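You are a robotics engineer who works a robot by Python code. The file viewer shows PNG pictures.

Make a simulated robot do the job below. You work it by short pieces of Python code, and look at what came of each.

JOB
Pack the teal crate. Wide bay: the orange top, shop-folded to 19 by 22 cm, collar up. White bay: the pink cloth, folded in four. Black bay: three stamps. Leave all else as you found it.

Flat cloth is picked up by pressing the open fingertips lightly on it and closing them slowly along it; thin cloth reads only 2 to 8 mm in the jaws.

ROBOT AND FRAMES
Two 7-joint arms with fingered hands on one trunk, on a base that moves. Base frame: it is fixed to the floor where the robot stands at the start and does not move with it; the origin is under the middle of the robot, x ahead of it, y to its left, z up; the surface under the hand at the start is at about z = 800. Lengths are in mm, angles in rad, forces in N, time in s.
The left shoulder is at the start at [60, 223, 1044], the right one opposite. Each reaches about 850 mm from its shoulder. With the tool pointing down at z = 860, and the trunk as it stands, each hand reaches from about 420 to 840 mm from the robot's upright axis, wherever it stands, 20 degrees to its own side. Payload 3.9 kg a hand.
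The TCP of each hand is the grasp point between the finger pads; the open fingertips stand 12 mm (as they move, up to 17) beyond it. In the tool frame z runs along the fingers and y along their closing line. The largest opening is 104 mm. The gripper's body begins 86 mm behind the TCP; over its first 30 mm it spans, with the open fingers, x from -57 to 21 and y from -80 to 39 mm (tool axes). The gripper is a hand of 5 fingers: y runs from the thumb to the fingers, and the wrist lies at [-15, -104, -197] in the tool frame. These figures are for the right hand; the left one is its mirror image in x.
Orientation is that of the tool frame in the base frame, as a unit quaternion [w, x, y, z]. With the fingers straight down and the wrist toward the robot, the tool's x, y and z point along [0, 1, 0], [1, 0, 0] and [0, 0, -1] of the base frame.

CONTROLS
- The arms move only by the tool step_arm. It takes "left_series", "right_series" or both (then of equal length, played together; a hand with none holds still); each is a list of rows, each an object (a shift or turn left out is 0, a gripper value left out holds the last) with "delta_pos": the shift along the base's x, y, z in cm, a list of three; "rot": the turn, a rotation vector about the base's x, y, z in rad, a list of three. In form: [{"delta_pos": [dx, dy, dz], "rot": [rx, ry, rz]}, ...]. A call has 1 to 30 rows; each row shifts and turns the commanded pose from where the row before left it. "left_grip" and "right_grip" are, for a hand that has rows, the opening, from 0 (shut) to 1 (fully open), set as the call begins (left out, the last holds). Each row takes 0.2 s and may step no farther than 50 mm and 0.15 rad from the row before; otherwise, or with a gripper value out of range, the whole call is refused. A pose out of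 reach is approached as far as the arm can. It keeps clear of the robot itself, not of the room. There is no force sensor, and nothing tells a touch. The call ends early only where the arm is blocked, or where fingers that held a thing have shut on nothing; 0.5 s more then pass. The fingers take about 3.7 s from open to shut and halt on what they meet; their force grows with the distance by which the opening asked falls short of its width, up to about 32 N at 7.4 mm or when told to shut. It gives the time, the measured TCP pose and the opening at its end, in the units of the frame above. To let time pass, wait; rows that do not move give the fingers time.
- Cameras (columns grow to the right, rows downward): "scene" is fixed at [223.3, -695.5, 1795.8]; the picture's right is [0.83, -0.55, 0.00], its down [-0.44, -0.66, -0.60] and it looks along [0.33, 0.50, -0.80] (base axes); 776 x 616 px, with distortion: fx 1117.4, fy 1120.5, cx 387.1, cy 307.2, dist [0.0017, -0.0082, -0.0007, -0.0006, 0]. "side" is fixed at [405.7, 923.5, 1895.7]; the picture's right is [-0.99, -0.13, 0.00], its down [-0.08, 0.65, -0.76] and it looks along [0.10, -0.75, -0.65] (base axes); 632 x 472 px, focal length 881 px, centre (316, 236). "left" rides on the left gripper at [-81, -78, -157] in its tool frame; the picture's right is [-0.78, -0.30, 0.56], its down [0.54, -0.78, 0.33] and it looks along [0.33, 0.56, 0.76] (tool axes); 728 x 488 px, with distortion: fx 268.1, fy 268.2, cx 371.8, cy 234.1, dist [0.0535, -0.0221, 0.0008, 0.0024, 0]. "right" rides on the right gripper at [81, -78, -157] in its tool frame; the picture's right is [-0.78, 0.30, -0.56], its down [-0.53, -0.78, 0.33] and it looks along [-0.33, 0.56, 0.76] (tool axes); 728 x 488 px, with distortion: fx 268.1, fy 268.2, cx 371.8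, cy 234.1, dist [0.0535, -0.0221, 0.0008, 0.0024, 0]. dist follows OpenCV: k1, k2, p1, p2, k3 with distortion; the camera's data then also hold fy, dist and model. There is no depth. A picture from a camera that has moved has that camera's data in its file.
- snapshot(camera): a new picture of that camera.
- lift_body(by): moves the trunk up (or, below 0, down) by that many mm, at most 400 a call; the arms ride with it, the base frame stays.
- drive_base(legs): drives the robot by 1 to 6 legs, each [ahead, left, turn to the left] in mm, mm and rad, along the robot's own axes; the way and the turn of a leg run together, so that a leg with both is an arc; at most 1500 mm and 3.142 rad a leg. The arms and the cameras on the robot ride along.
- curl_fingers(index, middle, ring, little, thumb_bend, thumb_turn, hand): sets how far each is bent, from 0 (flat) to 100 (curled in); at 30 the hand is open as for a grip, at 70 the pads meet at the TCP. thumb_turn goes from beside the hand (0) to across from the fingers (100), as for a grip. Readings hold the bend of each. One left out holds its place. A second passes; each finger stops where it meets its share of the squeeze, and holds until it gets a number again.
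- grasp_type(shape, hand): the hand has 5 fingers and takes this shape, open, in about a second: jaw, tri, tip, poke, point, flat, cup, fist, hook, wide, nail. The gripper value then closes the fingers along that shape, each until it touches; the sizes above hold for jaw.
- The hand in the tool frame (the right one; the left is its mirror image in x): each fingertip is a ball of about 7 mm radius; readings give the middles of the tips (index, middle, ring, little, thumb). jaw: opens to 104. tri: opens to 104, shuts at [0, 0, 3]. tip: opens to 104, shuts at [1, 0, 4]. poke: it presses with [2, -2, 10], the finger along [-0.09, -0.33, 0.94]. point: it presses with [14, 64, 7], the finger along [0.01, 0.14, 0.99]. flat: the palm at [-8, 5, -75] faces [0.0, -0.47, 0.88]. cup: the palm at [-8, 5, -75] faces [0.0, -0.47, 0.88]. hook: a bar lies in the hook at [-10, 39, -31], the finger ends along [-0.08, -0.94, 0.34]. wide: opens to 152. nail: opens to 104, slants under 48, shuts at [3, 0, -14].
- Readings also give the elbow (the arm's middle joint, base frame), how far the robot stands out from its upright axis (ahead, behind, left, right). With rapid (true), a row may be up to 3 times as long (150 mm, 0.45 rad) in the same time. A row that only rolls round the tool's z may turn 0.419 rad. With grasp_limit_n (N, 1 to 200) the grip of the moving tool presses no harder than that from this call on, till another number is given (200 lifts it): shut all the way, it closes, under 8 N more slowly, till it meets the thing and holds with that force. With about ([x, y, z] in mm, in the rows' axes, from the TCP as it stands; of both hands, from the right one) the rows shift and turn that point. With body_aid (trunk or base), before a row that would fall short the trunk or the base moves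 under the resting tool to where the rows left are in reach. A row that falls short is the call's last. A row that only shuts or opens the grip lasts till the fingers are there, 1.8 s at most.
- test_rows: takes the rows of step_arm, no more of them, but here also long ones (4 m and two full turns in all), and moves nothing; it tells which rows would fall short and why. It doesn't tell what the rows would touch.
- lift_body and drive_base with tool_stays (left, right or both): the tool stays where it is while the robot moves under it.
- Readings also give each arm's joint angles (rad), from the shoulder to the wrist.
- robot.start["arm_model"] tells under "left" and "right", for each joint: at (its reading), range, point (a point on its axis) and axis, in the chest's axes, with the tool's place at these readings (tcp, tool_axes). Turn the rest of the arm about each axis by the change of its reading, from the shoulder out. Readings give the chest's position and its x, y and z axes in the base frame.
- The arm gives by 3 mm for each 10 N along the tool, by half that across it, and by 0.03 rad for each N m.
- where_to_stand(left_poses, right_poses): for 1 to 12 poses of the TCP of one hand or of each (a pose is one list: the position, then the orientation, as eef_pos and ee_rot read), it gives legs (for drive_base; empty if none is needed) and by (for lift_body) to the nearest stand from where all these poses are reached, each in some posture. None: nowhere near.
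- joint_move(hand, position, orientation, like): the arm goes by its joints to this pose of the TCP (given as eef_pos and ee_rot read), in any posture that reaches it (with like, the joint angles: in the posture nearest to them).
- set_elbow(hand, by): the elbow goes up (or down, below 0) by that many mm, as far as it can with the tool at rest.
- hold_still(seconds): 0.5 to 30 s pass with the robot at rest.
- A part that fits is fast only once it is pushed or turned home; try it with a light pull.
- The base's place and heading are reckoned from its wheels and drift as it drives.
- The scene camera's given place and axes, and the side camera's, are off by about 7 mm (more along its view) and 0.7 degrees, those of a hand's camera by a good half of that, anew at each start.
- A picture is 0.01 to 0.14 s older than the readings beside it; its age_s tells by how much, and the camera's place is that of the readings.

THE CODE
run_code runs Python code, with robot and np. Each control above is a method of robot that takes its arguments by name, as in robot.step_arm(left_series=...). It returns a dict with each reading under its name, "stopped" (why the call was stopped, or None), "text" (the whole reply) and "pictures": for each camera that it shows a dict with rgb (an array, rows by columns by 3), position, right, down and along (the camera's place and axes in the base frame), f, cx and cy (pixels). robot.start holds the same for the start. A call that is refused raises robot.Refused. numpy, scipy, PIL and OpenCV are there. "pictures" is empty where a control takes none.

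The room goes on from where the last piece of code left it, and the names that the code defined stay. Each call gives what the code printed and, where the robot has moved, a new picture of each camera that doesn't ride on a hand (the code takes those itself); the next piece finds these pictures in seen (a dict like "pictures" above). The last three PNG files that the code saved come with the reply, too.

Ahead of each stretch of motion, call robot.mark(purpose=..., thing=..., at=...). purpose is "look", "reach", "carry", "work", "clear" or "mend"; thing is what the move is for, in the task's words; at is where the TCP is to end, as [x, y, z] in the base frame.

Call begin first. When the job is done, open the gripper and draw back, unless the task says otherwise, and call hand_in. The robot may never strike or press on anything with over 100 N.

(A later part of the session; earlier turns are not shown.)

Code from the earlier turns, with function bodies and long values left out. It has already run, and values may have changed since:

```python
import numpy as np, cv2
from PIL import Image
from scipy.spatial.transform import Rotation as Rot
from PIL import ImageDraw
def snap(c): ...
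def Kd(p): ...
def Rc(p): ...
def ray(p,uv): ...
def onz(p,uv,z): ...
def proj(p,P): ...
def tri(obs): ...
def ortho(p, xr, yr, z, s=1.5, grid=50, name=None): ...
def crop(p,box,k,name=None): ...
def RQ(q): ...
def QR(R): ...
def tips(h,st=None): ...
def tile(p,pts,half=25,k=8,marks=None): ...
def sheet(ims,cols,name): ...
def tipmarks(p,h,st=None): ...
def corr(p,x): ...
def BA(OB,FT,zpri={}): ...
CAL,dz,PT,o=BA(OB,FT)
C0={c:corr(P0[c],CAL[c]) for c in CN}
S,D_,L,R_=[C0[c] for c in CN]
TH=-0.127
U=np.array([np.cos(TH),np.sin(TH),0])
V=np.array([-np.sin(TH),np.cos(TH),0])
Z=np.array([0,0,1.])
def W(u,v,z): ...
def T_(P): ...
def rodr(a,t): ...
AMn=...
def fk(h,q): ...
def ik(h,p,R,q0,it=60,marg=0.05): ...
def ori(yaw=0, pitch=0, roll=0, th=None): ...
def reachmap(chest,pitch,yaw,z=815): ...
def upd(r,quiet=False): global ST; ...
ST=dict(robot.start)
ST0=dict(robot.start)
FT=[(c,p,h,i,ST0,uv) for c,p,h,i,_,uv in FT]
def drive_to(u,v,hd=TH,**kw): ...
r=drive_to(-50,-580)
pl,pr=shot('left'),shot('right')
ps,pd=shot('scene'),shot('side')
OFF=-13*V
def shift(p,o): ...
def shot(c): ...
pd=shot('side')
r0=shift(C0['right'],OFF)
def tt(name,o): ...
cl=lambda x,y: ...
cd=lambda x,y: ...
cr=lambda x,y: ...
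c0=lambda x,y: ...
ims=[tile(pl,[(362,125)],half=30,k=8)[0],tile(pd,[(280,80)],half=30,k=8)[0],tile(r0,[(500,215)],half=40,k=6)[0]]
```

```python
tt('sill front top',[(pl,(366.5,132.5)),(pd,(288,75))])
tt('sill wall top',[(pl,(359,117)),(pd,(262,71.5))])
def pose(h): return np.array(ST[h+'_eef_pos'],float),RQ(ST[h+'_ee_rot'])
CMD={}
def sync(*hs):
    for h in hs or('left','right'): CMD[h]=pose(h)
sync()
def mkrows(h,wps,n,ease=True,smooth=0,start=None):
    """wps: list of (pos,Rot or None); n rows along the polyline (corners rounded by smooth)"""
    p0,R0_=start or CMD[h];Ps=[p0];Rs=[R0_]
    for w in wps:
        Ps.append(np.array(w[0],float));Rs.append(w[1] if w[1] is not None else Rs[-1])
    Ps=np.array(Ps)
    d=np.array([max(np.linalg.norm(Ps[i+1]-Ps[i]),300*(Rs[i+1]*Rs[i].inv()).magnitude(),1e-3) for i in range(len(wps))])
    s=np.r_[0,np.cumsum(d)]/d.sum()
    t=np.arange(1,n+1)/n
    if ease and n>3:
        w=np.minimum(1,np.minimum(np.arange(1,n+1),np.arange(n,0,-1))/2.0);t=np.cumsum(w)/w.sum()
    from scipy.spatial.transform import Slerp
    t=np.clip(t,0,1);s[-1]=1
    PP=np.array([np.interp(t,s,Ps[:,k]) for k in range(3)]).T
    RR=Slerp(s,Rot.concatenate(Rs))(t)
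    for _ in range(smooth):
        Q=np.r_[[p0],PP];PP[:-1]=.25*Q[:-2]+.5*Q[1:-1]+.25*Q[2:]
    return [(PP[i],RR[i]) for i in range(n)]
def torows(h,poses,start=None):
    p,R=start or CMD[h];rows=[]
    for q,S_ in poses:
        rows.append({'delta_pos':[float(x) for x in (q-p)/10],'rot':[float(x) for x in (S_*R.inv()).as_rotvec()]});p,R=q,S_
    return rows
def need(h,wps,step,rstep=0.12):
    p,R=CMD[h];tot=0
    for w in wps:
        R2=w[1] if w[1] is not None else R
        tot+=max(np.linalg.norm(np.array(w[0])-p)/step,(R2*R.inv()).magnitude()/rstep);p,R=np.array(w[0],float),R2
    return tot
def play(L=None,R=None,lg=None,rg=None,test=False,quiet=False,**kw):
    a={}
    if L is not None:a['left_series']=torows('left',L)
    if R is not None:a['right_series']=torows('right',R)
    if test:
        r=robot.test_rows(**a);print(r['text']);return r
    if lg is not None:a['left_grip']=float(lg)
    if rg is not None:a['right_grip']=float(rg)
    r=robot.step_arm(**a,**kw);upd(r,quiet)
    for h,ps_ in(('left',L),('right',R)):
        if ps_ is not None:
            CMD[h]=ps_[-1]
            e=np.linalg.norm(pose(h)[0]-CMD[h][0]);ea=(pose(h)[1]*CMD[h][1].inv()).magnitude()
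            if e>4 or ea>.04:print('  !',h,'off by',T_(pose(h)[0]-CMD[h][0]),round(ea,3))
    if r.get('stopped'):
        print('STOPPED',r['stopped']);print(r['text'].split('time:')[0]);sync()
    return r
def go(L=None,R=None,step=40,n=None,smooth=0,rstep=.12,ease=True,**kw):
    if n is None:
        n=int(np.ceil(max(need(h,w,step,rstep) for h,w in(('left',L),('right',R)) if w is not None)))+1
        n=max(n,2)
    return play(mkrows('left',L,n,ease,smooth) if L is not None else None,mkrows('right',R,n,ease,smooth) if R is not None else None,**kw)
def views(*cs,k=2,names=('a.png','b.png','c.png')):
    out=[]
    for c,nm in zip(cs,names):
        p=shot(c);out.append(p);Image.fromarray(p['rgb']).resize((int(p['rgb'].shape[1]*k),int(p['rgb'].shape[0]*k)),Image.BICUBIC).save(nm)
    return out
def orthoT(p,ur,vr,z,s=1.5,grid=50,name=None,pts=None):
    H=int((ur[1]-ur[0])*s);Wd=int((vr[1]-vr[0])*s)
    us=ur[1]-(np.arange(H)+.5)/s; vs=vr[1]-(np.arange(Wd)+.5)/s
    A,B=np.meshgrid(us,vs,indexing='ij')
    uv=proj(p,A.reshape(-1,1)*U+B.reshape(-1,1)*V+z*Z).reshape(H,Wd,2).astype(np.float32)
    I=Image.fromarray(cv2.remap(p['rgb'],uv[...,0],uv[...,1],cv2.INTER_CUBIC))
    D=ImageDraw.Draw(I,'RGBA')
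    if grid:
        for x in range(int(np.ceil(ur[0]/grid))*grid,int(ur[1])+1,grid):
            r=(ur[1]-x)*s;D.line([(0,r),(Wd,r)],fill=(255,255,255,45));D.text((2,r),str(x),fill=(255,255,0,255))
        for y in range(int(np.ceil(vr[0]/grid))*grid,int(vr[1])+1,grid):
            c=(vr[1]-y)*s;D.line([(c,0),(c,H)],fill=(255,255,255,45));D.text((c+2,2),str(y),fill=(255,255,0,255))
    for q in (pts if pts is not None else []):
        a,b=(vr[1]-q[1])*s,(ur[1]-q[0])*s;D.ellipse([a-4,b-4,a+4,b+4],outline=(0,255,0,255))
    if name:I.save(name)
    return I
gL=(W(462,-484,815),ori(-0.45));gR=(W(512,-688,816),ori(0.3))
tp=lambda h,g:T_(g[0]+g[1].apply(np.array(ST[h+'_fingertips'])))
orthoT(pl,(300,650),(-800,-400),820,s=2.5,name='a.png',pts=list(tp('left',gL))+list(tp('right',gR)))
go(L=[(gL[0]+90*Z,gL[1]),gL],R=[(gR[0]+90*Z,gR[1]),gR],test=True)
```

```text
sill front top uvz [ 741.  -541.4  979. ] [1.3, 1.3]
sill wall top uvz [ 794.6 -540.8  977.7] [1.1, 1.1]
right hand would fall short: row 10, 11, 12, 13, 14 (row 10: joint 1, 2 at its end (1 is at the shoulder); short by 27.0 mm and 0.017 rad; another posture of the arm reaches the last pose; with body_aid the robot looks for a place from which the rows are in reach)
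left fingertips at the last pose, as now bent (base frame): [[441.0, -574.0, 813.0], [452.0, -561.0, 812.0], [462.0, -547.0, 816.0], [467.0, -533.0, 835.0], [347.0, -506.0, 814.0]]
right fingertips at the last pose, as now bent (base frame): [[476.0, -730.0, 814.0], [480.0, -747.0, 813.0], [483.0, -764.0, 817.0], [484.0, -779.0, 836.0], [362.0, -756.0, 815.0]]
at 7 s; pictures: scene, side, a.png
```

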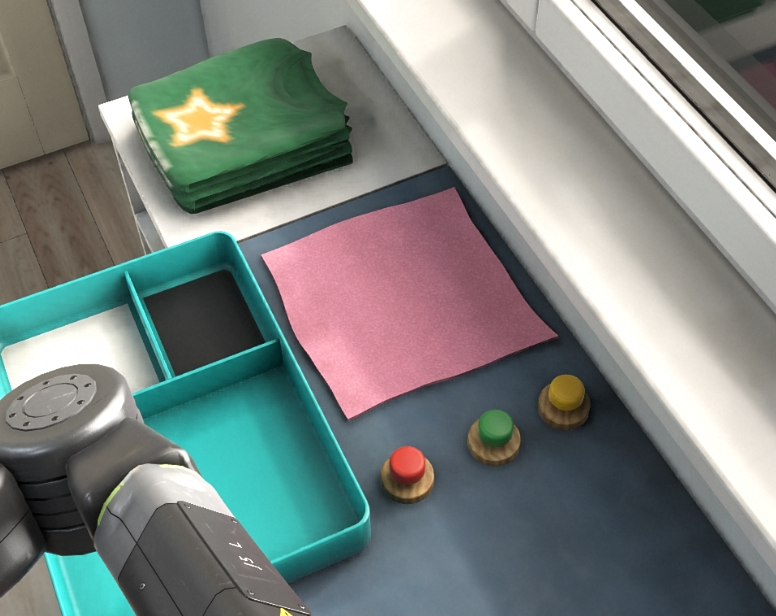

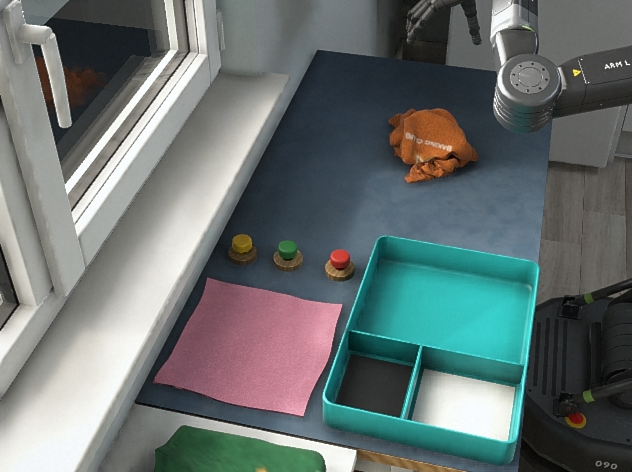

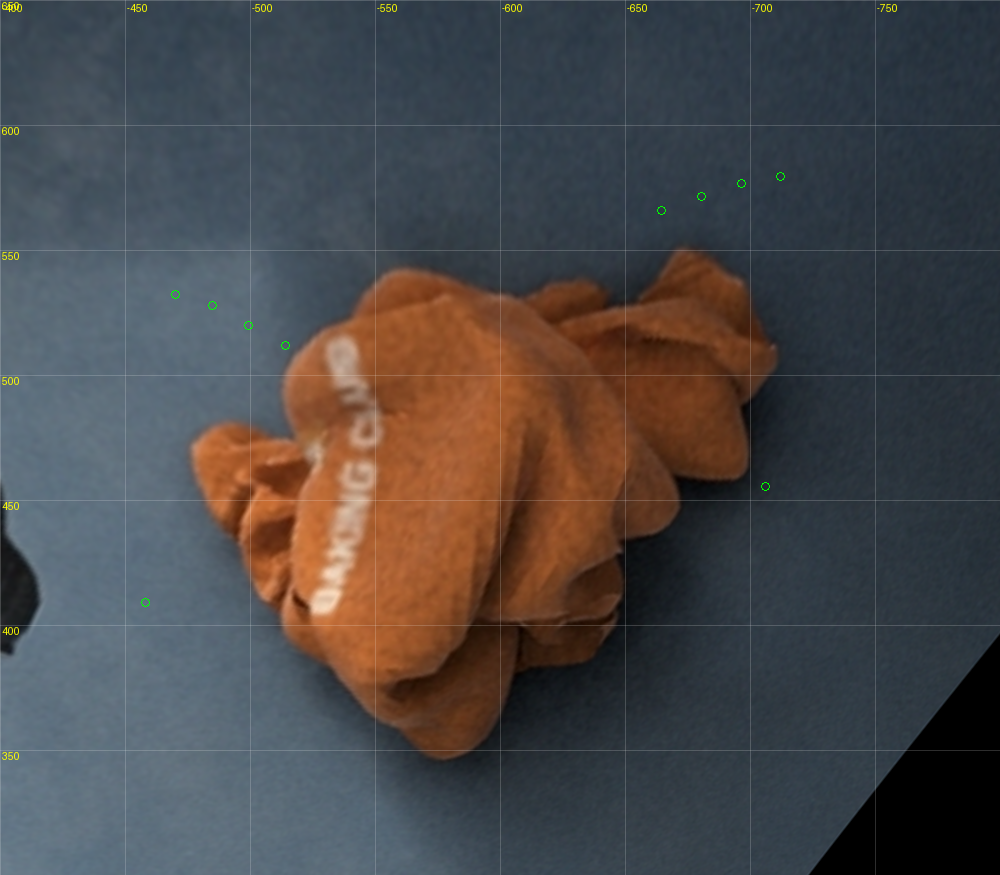

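```python
def chest():
    return np.array(ST['chest position'],float),Rot.from_matrix(np.array(ST['chest axes']).T).as_matrix()
def sols(h,p,R,n=40,ch=None,seed=0):
    c,Rch=ch or chest();rg=AMn[h]['rg'];rng=np.random.default_rng(seed);out=[]
    for i in range(n):
        q0=rg[:,0]+(rg[:,1]-rg[:,0])*rng.uniform(.15,.85,7)
        q,e,pts=ik(h,Rch.T@(p-c),Rch.T@R.as_matrix(),q0)
        if e<1.5:
            out.append((float(np.min(np.minimum(q-rg[:,0],rg[:,1]-q))),q,T_(c+Rch@pts[3])))
    return sorted(out,key=lambda x:-x[0])
gL=(W(457,-489,815),ori(-0.1));gR=(W(515,-682,816),ori(0.6))
for h,g in(('left',gL),('right',gR)):
    print(h)
    for m,q,e in sols(h,g[0]+90*Z,g[1],60)[:14]:print(round(m,2),q.round(2),e)
```

```text
left
0.67 [ 1.51  0.6  -1.87  1.85  0.74 -1.08  1.44] [ 249.3 -196.2 1198.3]
0.67 [ 1.21  0.63 -1.5   1.85  0.64 -1.25  1.22] [ 228.  -189.3 1126.4]
0.67 [ 1.19  0.63 -1.46  1.85  0.63 -1.26  1.2 ] [ 225.7 -189.8 1119.6]
0.67 [ 1.32  0.63 -1.63  1.85  0.68 -1.19  1.3 ] [ 235.9 -189.  1151.2]
0.67 [ 1.03  0.6  -1.26  1.85  0.57 -1.34  1.08] [ 211.8 -197.2 1081.5]
0.6 [ 1.58  0.58 -1.97  1.85  0.75 -1.03  1.5 ] [ 253.9 -201.9 1217.3]
0.44 [ 0.57  0.29 -0.62  1.85  0.24 -1.56  0.57] [ 152.9 -284.2  964.4]
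0.44 [ 1.44  0.61 -1.78  1.85 -2.42  1.12 -1.76] [ 244.6 -192.3 1180.6]
0.43 [ 0.54  0.24 -0.56  1.85  0.2  -1.58  0.51] [ 146.8 -298.2  956.1]
0.43 [ 0.53  0.24 -0.56  1.85  0.19 -1.58  0.5 ] [ 146.1 -300.1  955.2]
0.42 [ 0.52  0.22 -0.53  1.85  0.18 -1.58  0.48] [ 143.6 -306.2  952.1]
0.4 [ 0.44  0.05 -0.36  1.85  0.03 -1.6   0.27] [ 124.9 -359.3  934.3]
0.4 [ 0.43  0.02 -0.34  1.85  0.01 -1.61  0.25] [ 122.9 -366.   933.1]
0.38 [ 1.26  0.63 -1.56  1.85 -2.48  1.22 -1.89] [ 231.9 -188.9 1138.3]
right
0.96 [ 1.14  0.6  -1.29  1.55  0.98 -0.97  0.38] [ 237.4 -981.2 1108.5]
0.96 [ 1.03  0.57 -1.13  1.55  0.92 -1.05  0.31] [ 229.4 -972.9 1082.4]
0.91 [ 0.98  0.55 -1.05  1.55  0.89 -1.09  0.27] [ 224.9 -966.8 1068.5]
0.89 [ 1.39  0.62 -1.67  1.55  1.1  -0.77  0.53] [ 254.4 -985.5 1170.2]
0.77 [ 1.48  0.61 -1.8   1.55  1.14 -0.7   0.58] [ 259.4 -982.5 1190.9]
0.71 [ 1.52  0.6  -1.86  1.55  1.15 -0.67  0.61] [ 261.6 -980.4 1200.3]
0.68 [ 0.73  0.34 -0.61  1.55  0.67 -1.32  0.03] [ 199.4 -910.5 1000.6]
0.65 [ 1.56  0.59 -1.92  1.55  1.17 -0.64  0.63] [ 264.  -977.5 1210.6]
0.64 [ 0.7   0.28 -0.52  1.55  0.61 -1.37 -0.03] [ 194.1 -894.   989.4]
0.63 [ 0.69  0.27 -0.5   1.55  0.6  -1.38 -0.05] [ 193.  -890.   987.1]
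0.61 [ 0.67  0.23 -0.45  1.55  0.56 -1.4  -0.08] [ 189.9 -879.4  981.3]
0.6 [ 0.66  0.23 -0.44  1.55  0.56 -1.4  -0.09] [ 189.5 -877.2  980.4]
0.56 [ 0.63  0.15 -0.35  1.55  0.49 -1.45 -0.17] [ 184.2 -855.7  971.6]
0.52 [ 0.62  0.12 -0.31  1.55  0.46 -1.46 -0.2 ] [ 182.  -846.2  968.4]
at 7 s; pictures: none, as the robot has not moved
```

```python
def mark(purpose,thing,at): robot.mark(purpose=purpose,thing=thing,at=[round(float(x),1) for x in at])
mark('reach','orange top',gR[0])
r=upd(robot.joint_move(hand='right',position=list(map(float,gR[0]+110*Z)),orientation=QR(gR[1]),like=[1.14,0.6,-1.29,1.55,0.98,-0.97,0.38]));sync()
mark('reach','orange top',gL[0])
go(L=[(gL[0]+90*Z,gL[1])])
pl,pr=views('left','right')
a=orthoT(pl,(350,600),(-750,-430),815,s=2.5,pts=list(tp('left',gL))+list(tp('right',gR)));b=orthoT(pr,(350,600),(-750,-430),825,s=2.5,pts=list(tp('left',gL))+list(tp('right',gR)));sheet([a,b],2,'c.png')
```

```text
t 11.0 stopped None
  left uvz [ 435.4 -532.9 1107.1] w 103.6 q [ 1.39  0.4  -1.08  1.92  0.86 -1.86  1.21] elb [ 274.  -251.3 1174. ]
  right uvz [ 514.7 -681.9  926.1] w 103.6 q [ 1.14  0.61 -1.24  1.59  0.99 -1.03  0.38] elb [ 237.4 -982.8 1111. ]
t 13.4 stopped None
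  left uvz [ 456.2 -489.2  905.7] w 103.6 q [ 1.05  0.6  -1.28  1.86  0.57 -1.35  1.1 ] elb [ 214.5 -195.4 1086. ]
  right uvz [ 514.8 -681.9  926. ] w 103.6 q [ 1.14  0.61 -1.24  1.59  0.99 -1.03  0.38] elb [ 237.4 -982.8 1111. ]
at 13 s; pictures: scene, side, a.png, b.png, c.png
```

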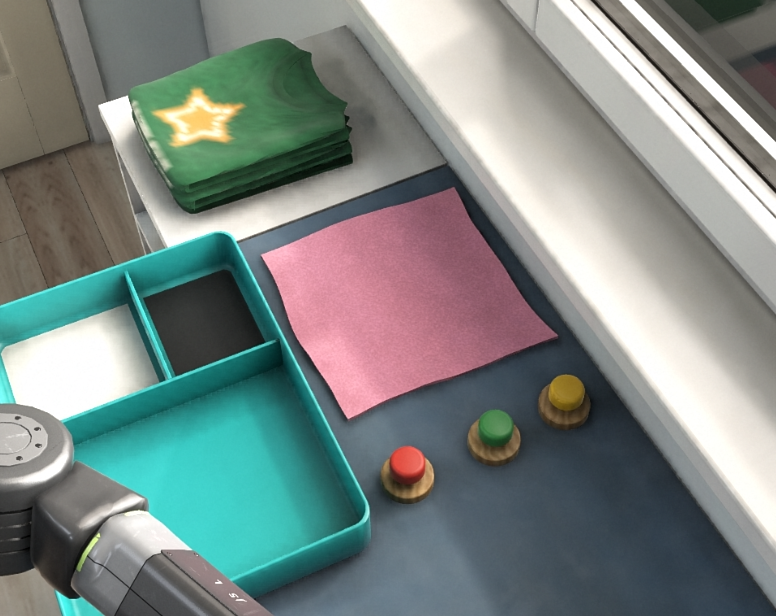

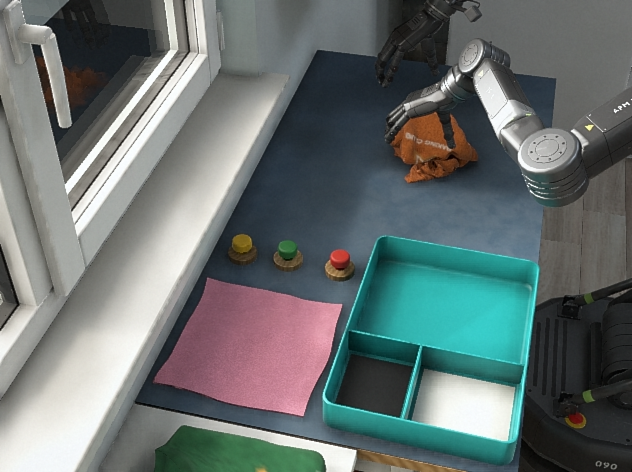

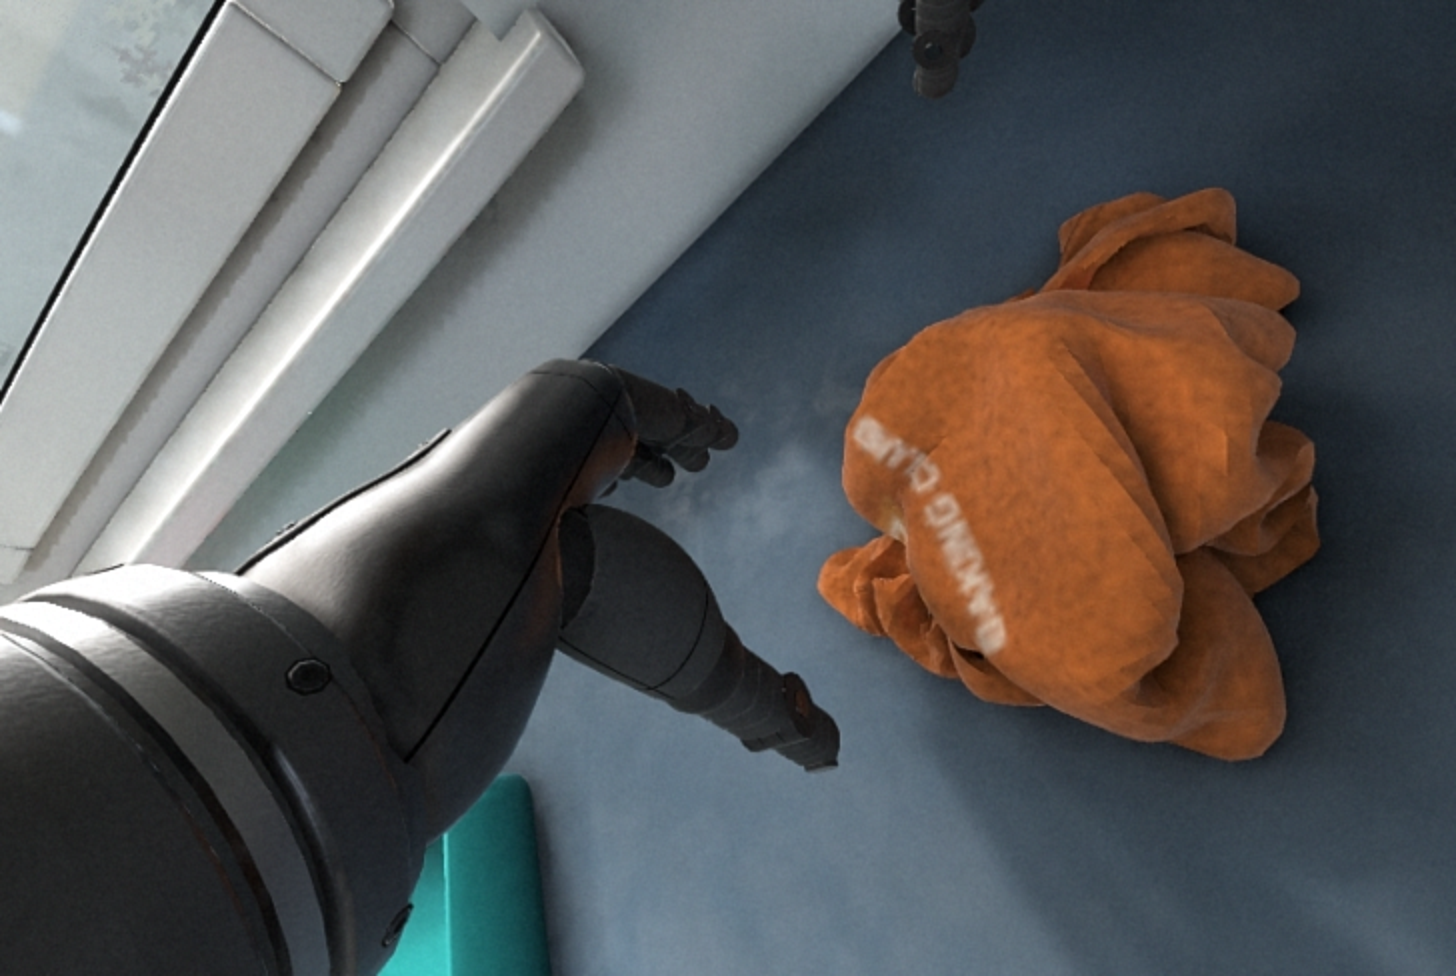

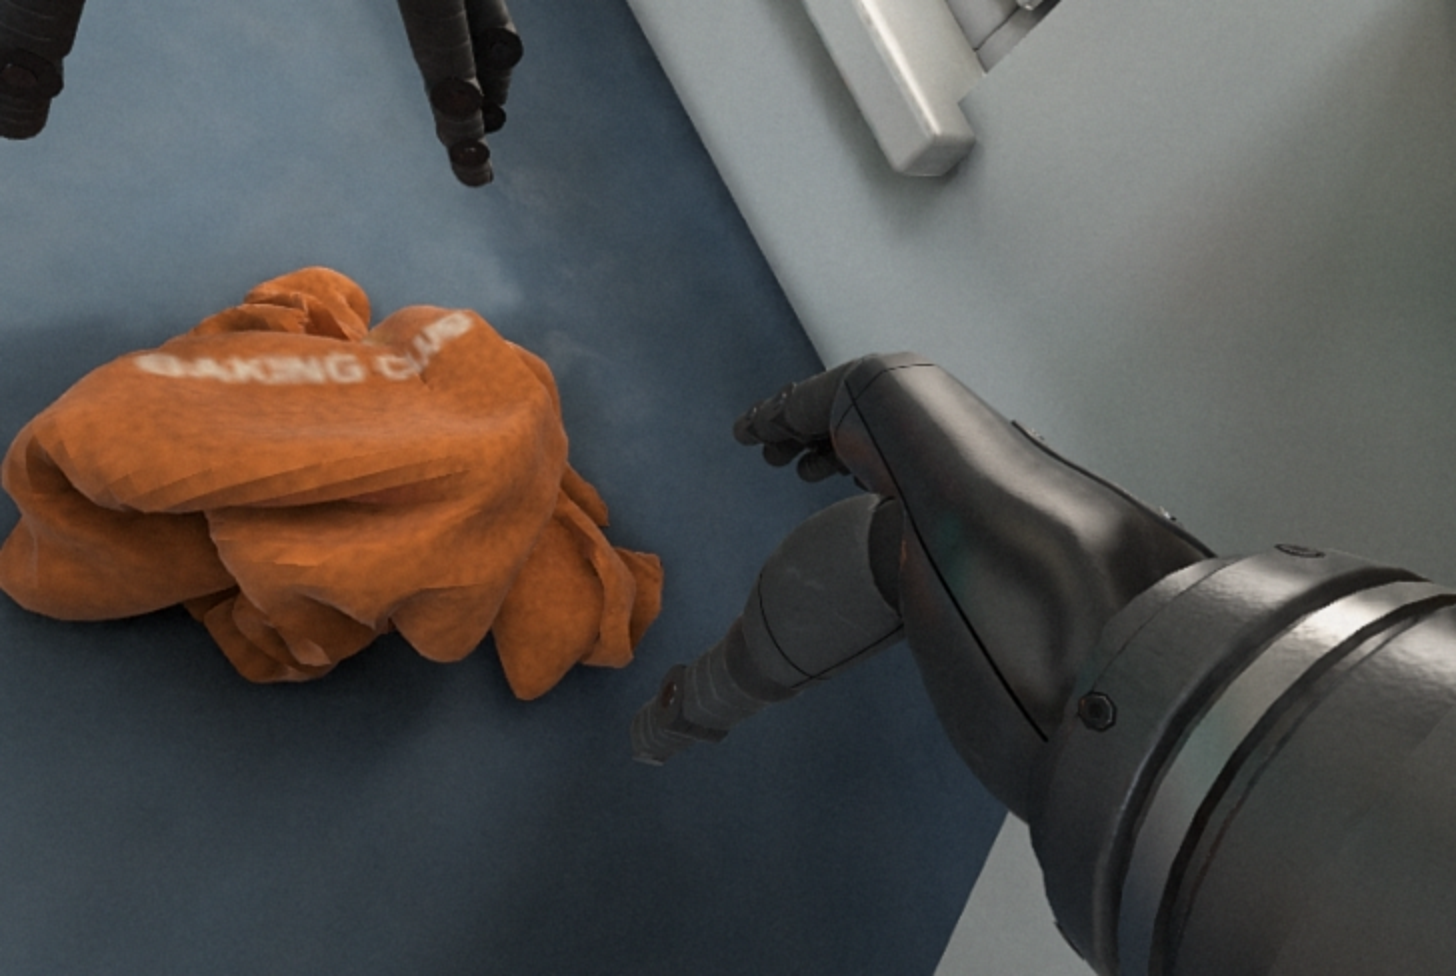

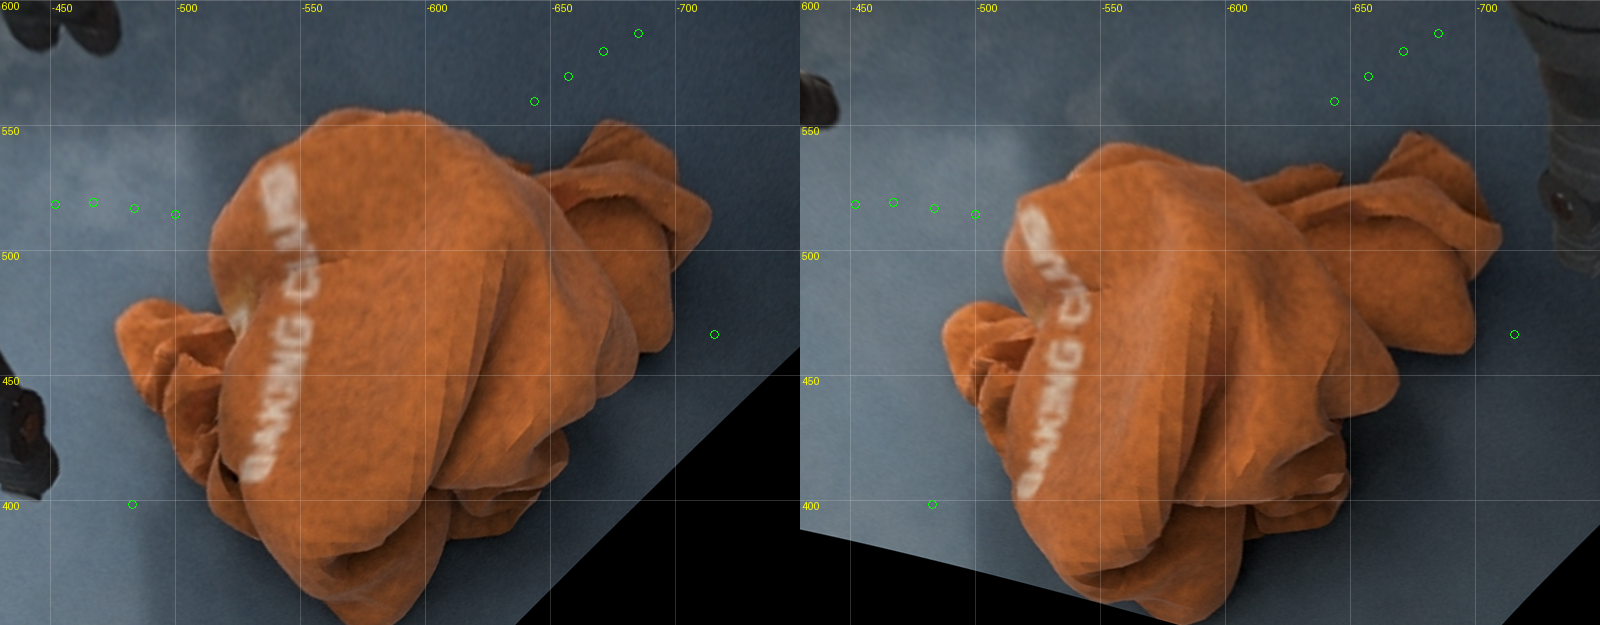

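```python
gL=(W(457,-492,816),ori(-0.1));gR=(W(517,-681,816),ori(0.6))
FTIP={}
def rec():
    for h in('left','right'): FTIP[(h,ST[h+'_shape'],ST[h+'_grip_width'])]=ST[h+'_fingertips']
    for h in('left','right'): print(h,ST[h+'_grip_width'],ST[h+'_bend'],ST[h+'_fingertips'])
def hold(n,lg=None,rg=None,**kw):
    return play([CMD['left']]*n if lg is not None else None,[CMD['right']]*n if rg is not None else None,lg=lg,rg=rg,**kw)
mark('reach','orange top',gL[0])
go(L=[gL],R=[gR],step=25,lg=0.75,rg=0.85);rec()
hold(16,lg=0,rg=0);rec()
pl,pr=views('left','right')
```

```text
t 15.0 stopped None
  left uvz [ 455.9 -492.   817.4] w 78.0 q [ 0.92  0.56 -1.36  1.71  0.42 -1.18  1.14] elb [ 199.  -208.5 1051. ]
  right uvz [ 517.4 -681.   815.5] w 87.8 q [ 0.98  0.54 -1.28  1.4   0.88 -0.81  0.32] elb [ 224.7 -962.3 1063. ]
left 78.0 [40.0, 40.0, 40.0, 40.0, 40.0, 99.0] [[-5.8, 46.2, 3.4], [10.7, 46.0, 4.2], [27.2, 46.2, 0.8], [43.3, 48.5, -15.5], [-0.4, -46.9, 3.5]]
right 87.8 [36.0, 36.0, 36.0, 36.0, 37.0, 98.0] [[6.4, 50.5, 4.1], [-11.0, 50.6, 4.3], [-26.3, 51.7, 0.5], [-43.0, 51.8, -16.0], [-0.9, -51.1, 2.9]]
t 21.6 stopped None
  left uvz [ 455.8 -492.   817.4] w 0.0 q [ 0.92  0.56 -1.36  1.71  0.42 -1.18  1.14] elb [ 199.  -208.5 1051. ]
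  right uvz [ 517.3 -681.   816.1] w 0.0 q [ 0.98  0.54 -1.28  1.4   0.88 -0.81  0.32] elb [ 224.7 -962.3 1063. ]
left 0.0 [68.0, 71.0, 72.0, 72.0, 70.0, 100.0] [[-6.9, 4.7, 4.8], [9.9, 3.1, 5.3], [26.8, -0.4, 0.9], [42.4, 1.5, -12.1], [0.6, -7.5, 3.7]]
right 0.0 [67.0, 70.0, 72.0, 72.0, 68.0, 100.0] [[6.8, 5.4, 5.2], [-7.1, 5.4, 5.3], [-26.9, 0.8, 1.8], [-41.7, 1.8, -12.6], [1.5, -12.2, 4.3]]
at 22 s; pictures: scene, side, a.png, b.png
```

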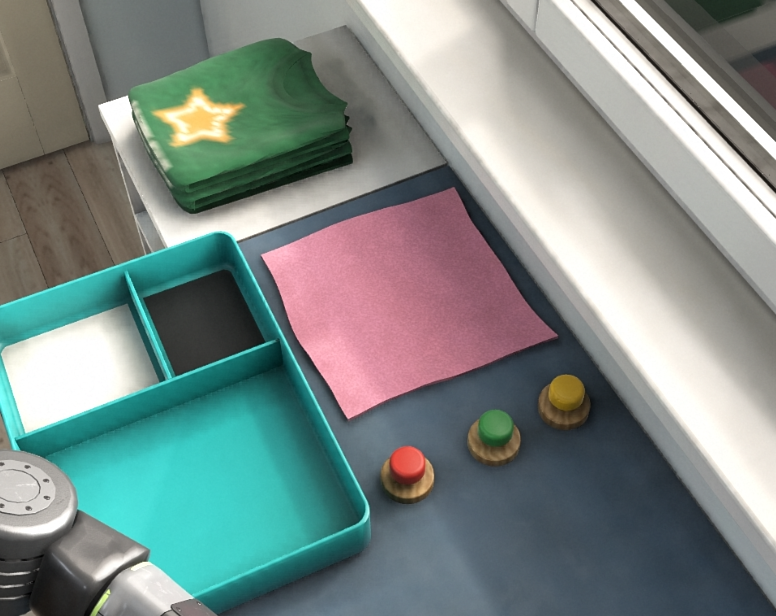

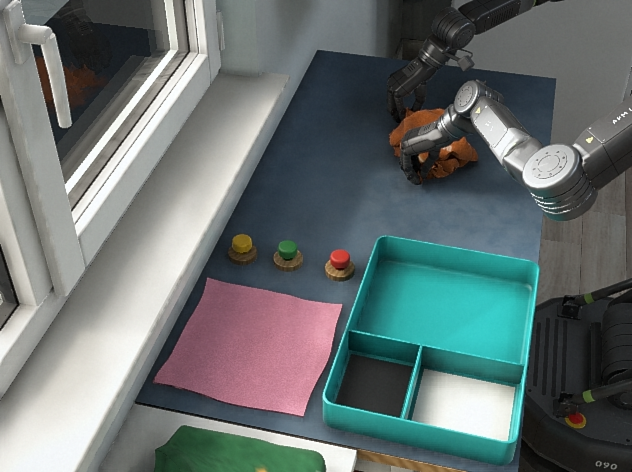

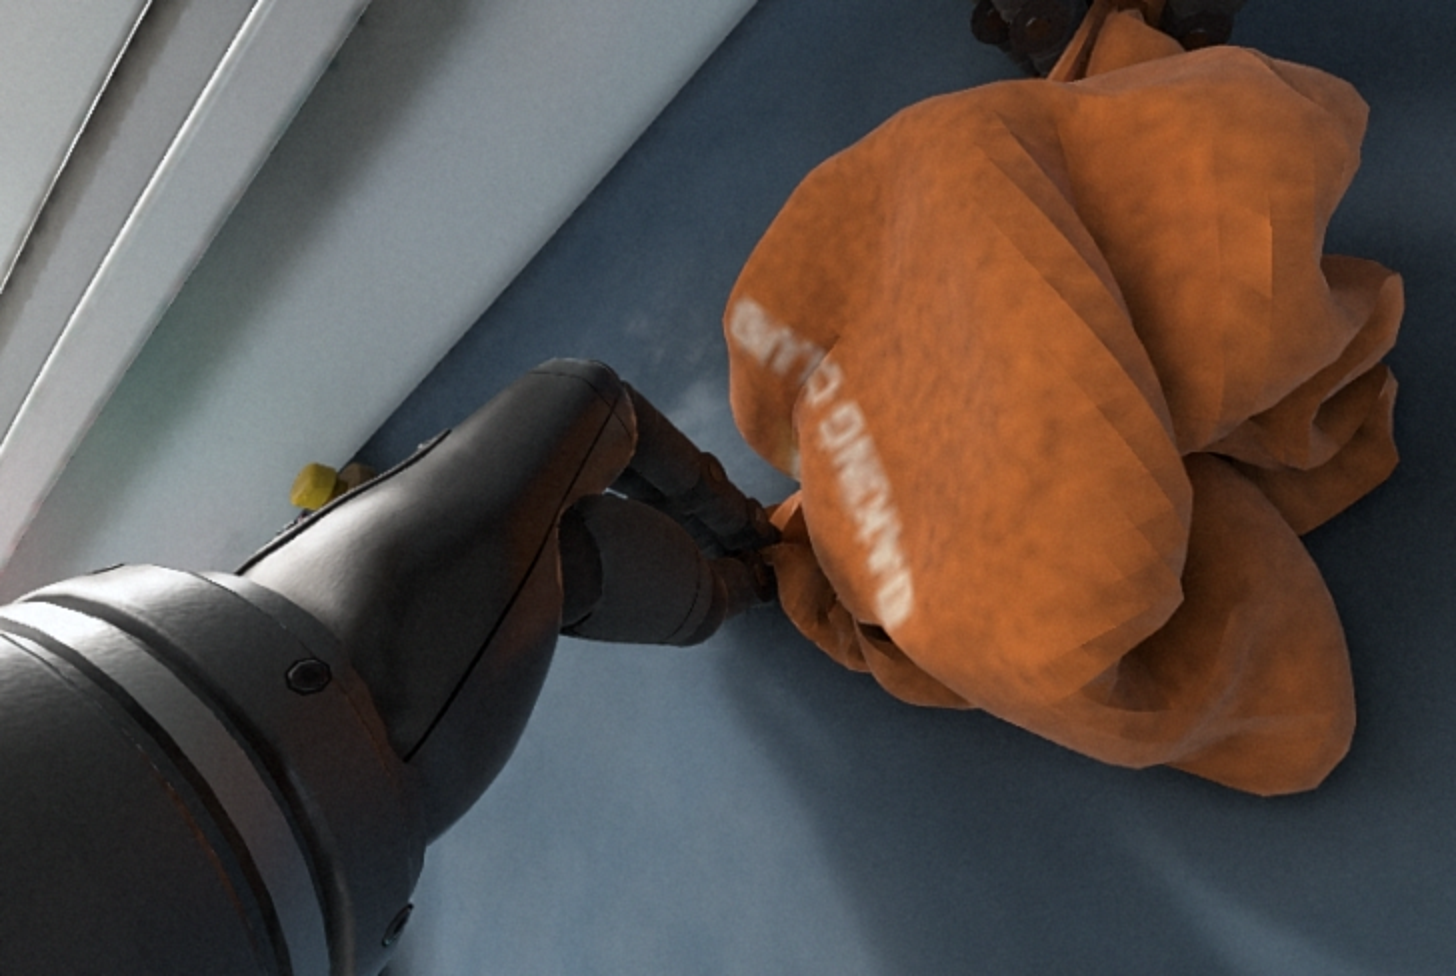

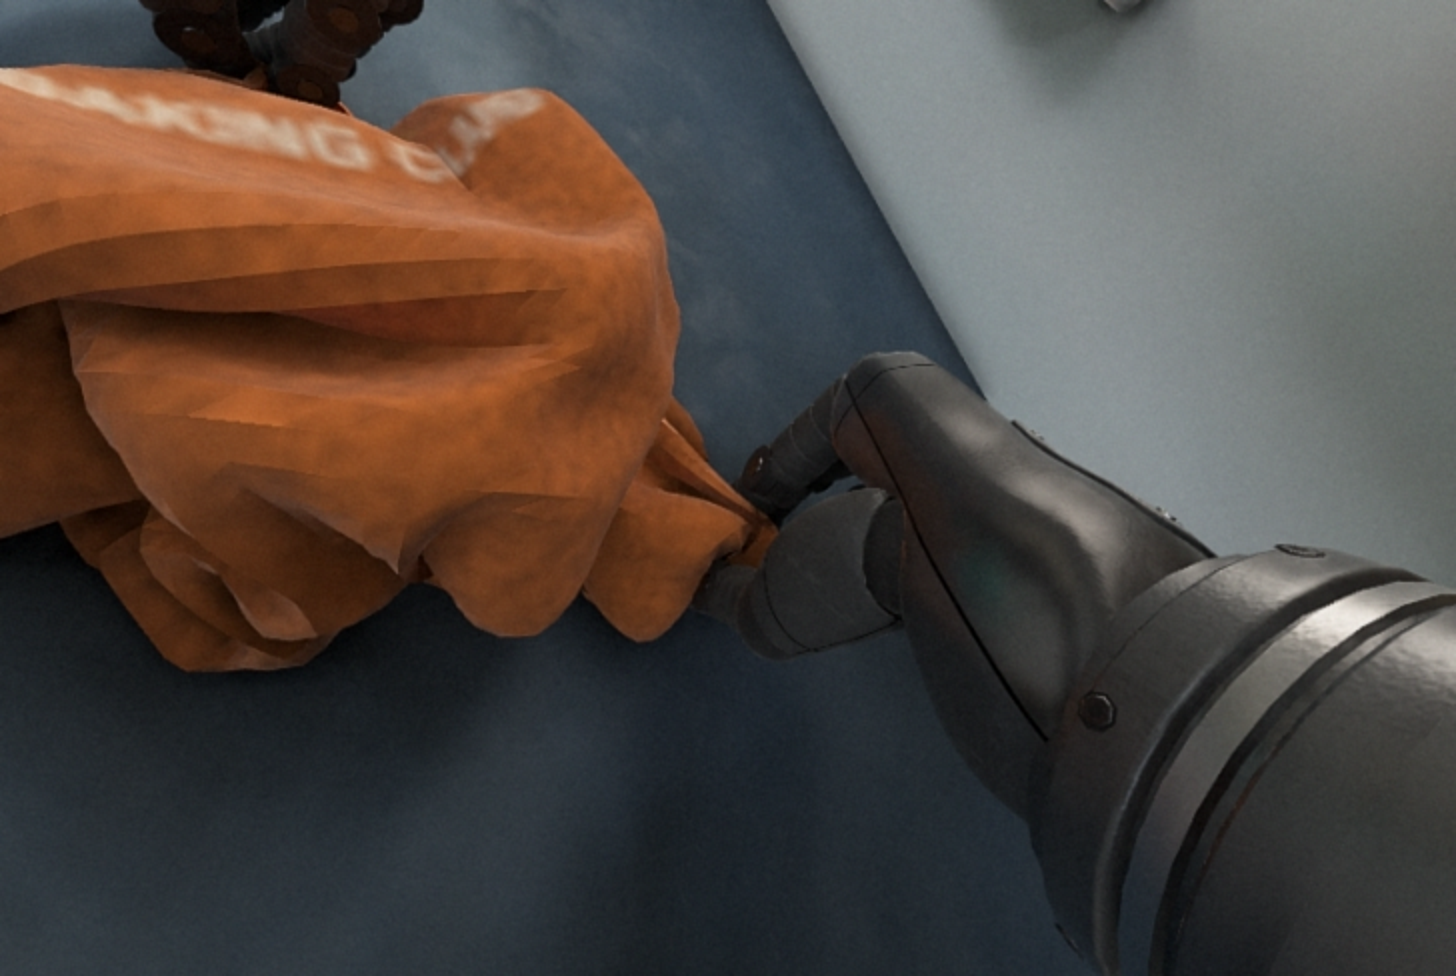

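```python
print(ST['time'],T_(ST['left_eef_pos']),T_(ST['right_eef_pos']))
tL=(W(470,-450,1080),ori(-0.3,0.25));tR=(W(490,-730,1080),ori(0.4,0.25))
mark('work','orange top',tL[0])
go(L=[tL],R=[tR],step=25);rec()
pl,pr=views('left','right')
```

```text
21.6 [ 455.8 -492.   817.4] [ 517.3 -681.   816.1]
t 25.1 stopped None
  left uvz [ 469.9 -450.  1080.6] w 0.0 q [ 1.28  0.84 -1.12  2.05  0.83 -1.24  0.86] elb [ 193.6 -134.6 1162. ]
  right uvz [ 483.9 -729.2 1078. ] w 0.0 q [ 1.21  0.86 -1.05  2.01  0.86 -1.18  0.73] elb [  199.2 -1047.2  1151. ]
  ! right off by [-6.1  0.8 -2. ] 0.018
left 0.0 [68.0, 71.0, 72.0, 72.0, 70.0, 100.0] [[-6.9, 4.7, 4.8], [9.9, 3.1, 5.3], [26.8, -0.4, 0.9], [42.4, 1.5, -12.1], [0.6, -7.5, 3.7]]
right 0.0 [67.0, 69.0, 72.0, 72.0, 68.0, 100.0] [[6.8, 5.4, 5.2], [-6.7, 5.1, 5.7], [-27.0, -1.9, -0.2], [-41.7, 1.8, -12.6], [0.9, -12.3, 2.9]]
at 26 s; pictures: scene, side, a.png, b.png
```

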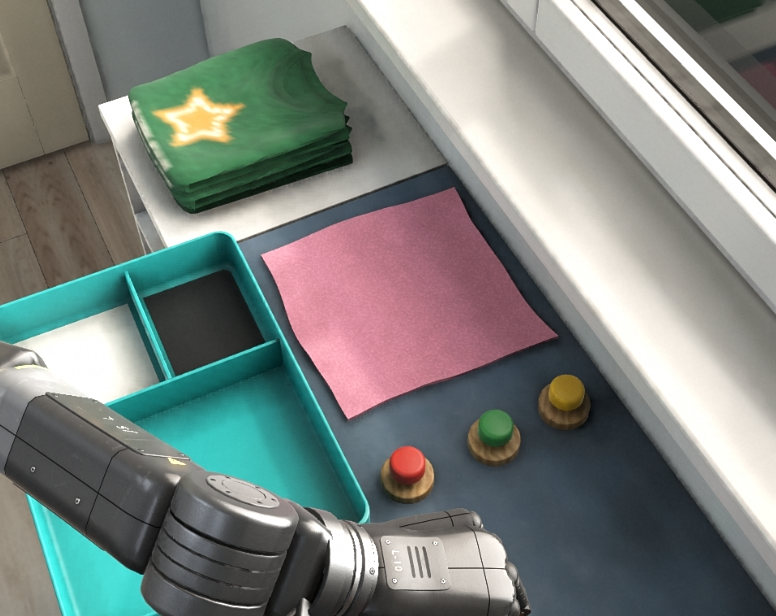

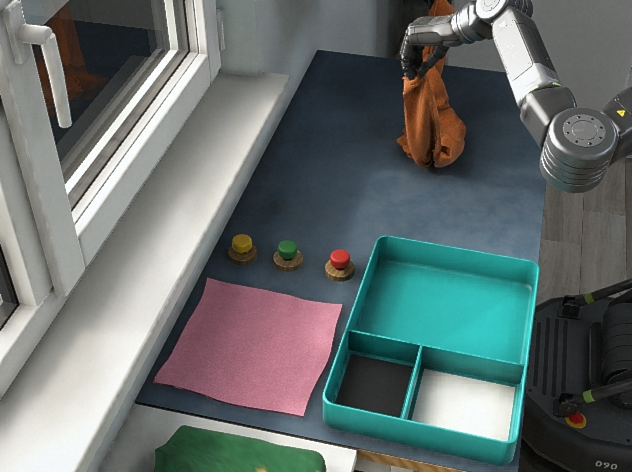

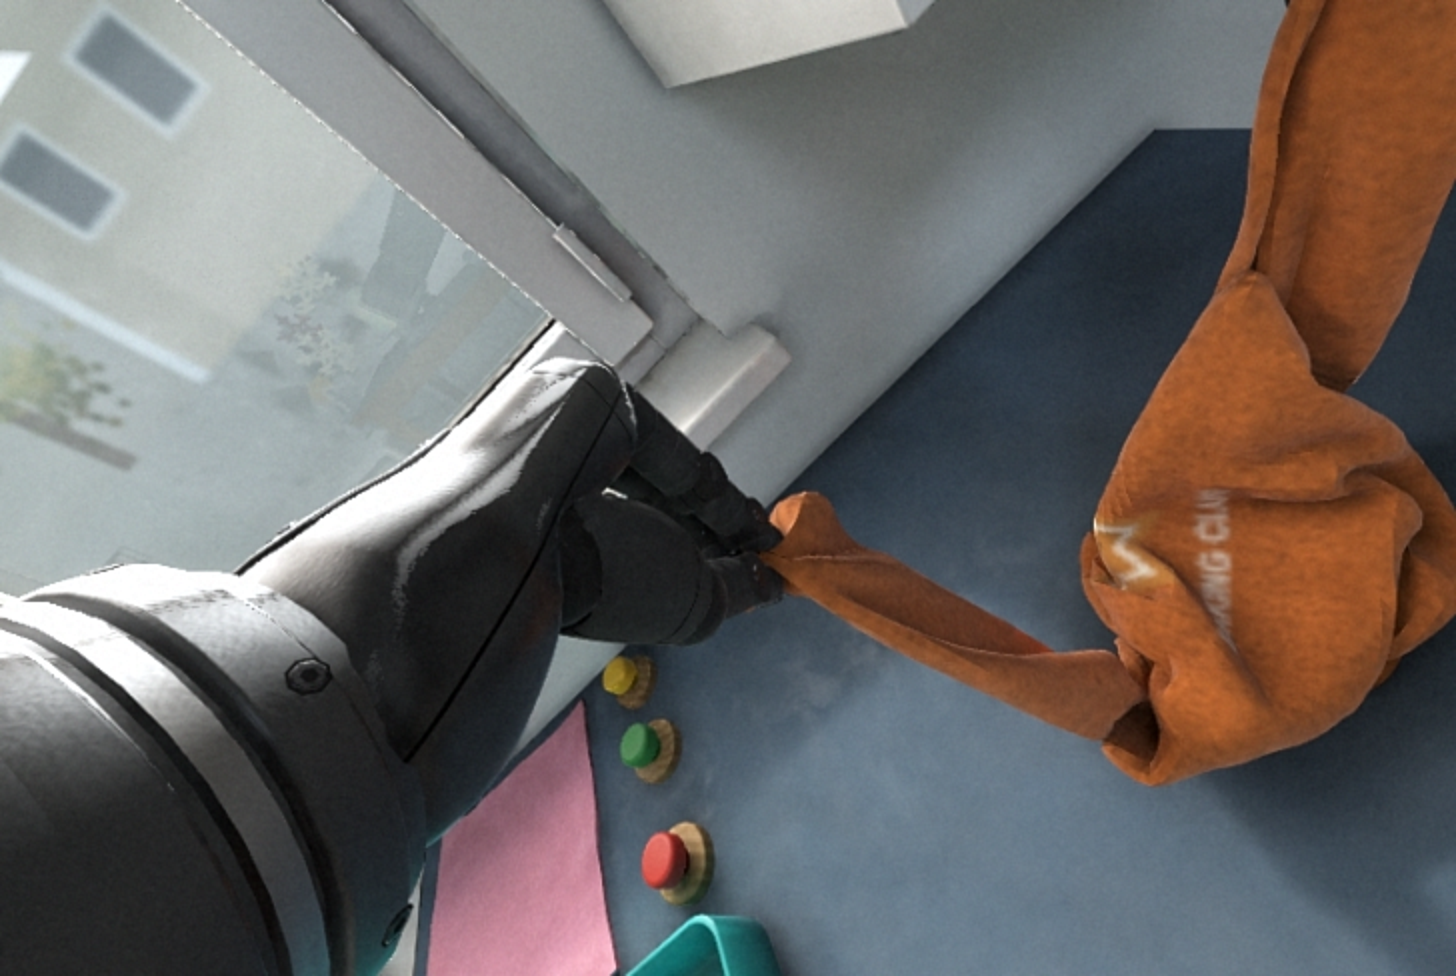

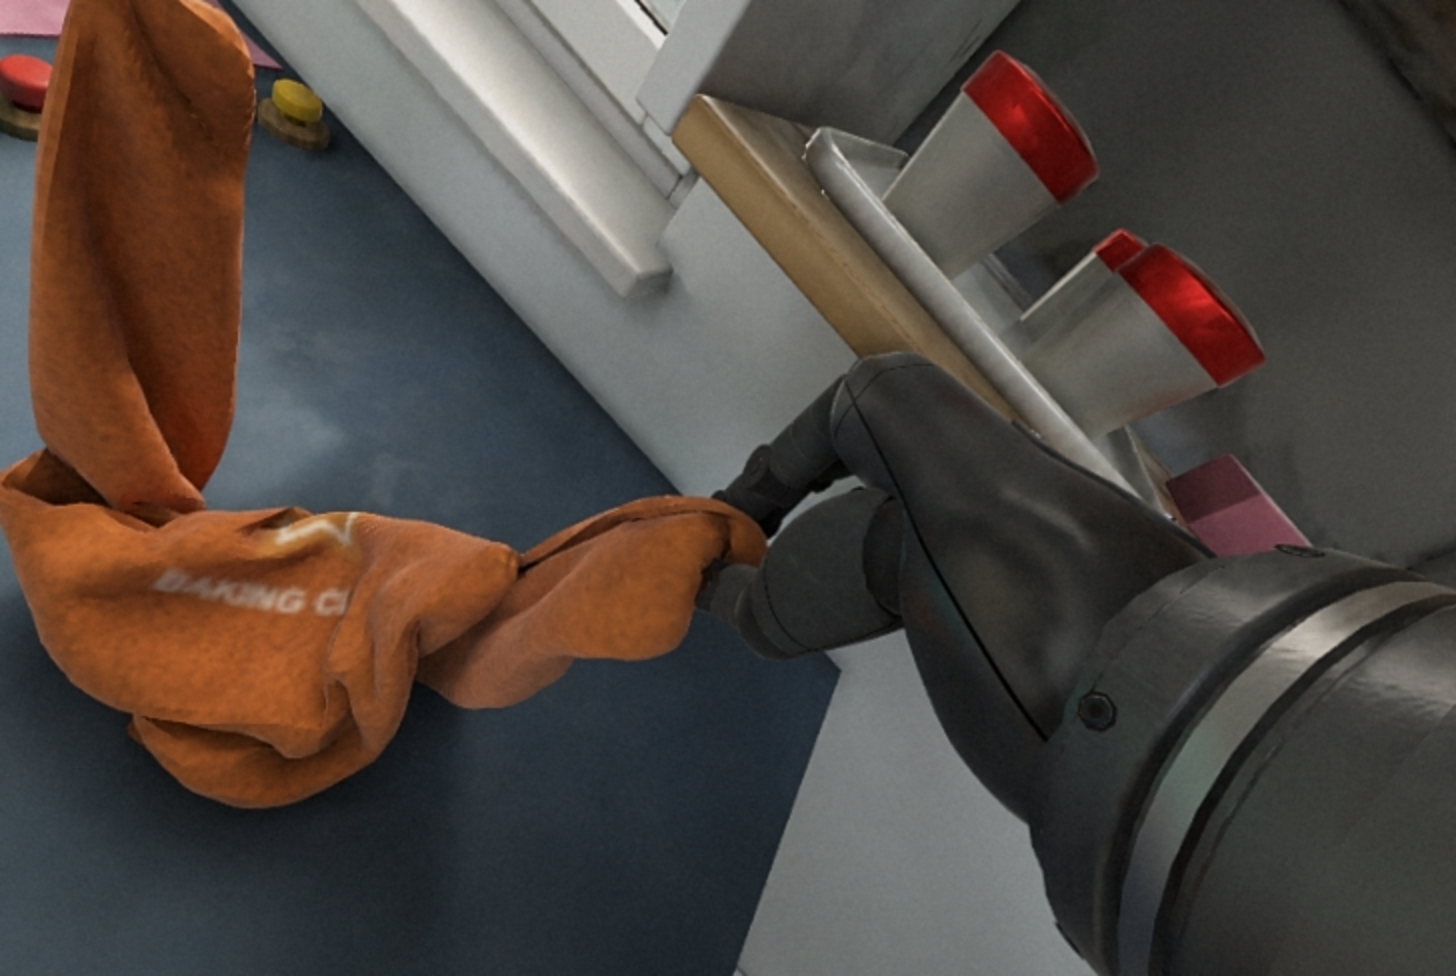

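```python
tL=(W(450,-235,1340),ori(-0.3,0.7));tR=(W(450,-945,1340),ori(0.3,0.7))
go(L=[tL],R=[tR],step=25,test=True)
mark('work','orange top',tL[0])
go(L=[tL],R=[tR],step=25);rec()
pl,pr=views('left','right')
```

```text
every row is in reach
left fingertips at the last pose, as now bent (base frame): [[418.0, -299.0, 1340.0], [425.0, -284.0, 1340.0], [427.0, -266.0, 1340.0], [427.0, -250.0, 1352.0], [412.0, -289.0, 1333.0]]
right fingertips at the last pose, as now bent (base frame): [[332.0, -987.0, 1340.0], [335.0, -1000.0, 1339.0], [330.0, -1022.0, 1339.0], [328.0, -1037.0, 1351.0], [319.0, -995.0, 1330.0]]
t 29.8 stopped None
  left uvz [ 449.  -235.6 1341.3] w 0.0 q [ 1.45  1.35 -0.72  1.88  1.47 -0.95  0.26] elb [  51.9  -50.8 1230. ]
  right uvz [ 450.1 -945.8 1340.2] w 0.0 q [ 1.36  1.39 -0.62  1.91  1.45 -0.97  0.28] elb [   57.1 -1133.9  1226. ]
left 0.0 [69.0, 71.0, 72.0, 72.0, 70.0, 100.0] [[-6.9, 4.7, 4.8], [9.9, 3.1, 5.3], [26.8, -0.4, 0.9], [42.4, 1.5, -12.1], [0.6, -7.5, 3.7]]
right 0.0 [67.0, 70.0, 72.0, 72.0, 68.0, 100.0] [[3.9, 4.8, 4.3], [-11.2, 5.8, 5.6], [-27.0, -0.1, 0.1], [-41.7, 1.8, -12.6], [-2.2, -12.8, 4.0]]
at 31 s; pictures: scene, side, a.png, b.png
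```

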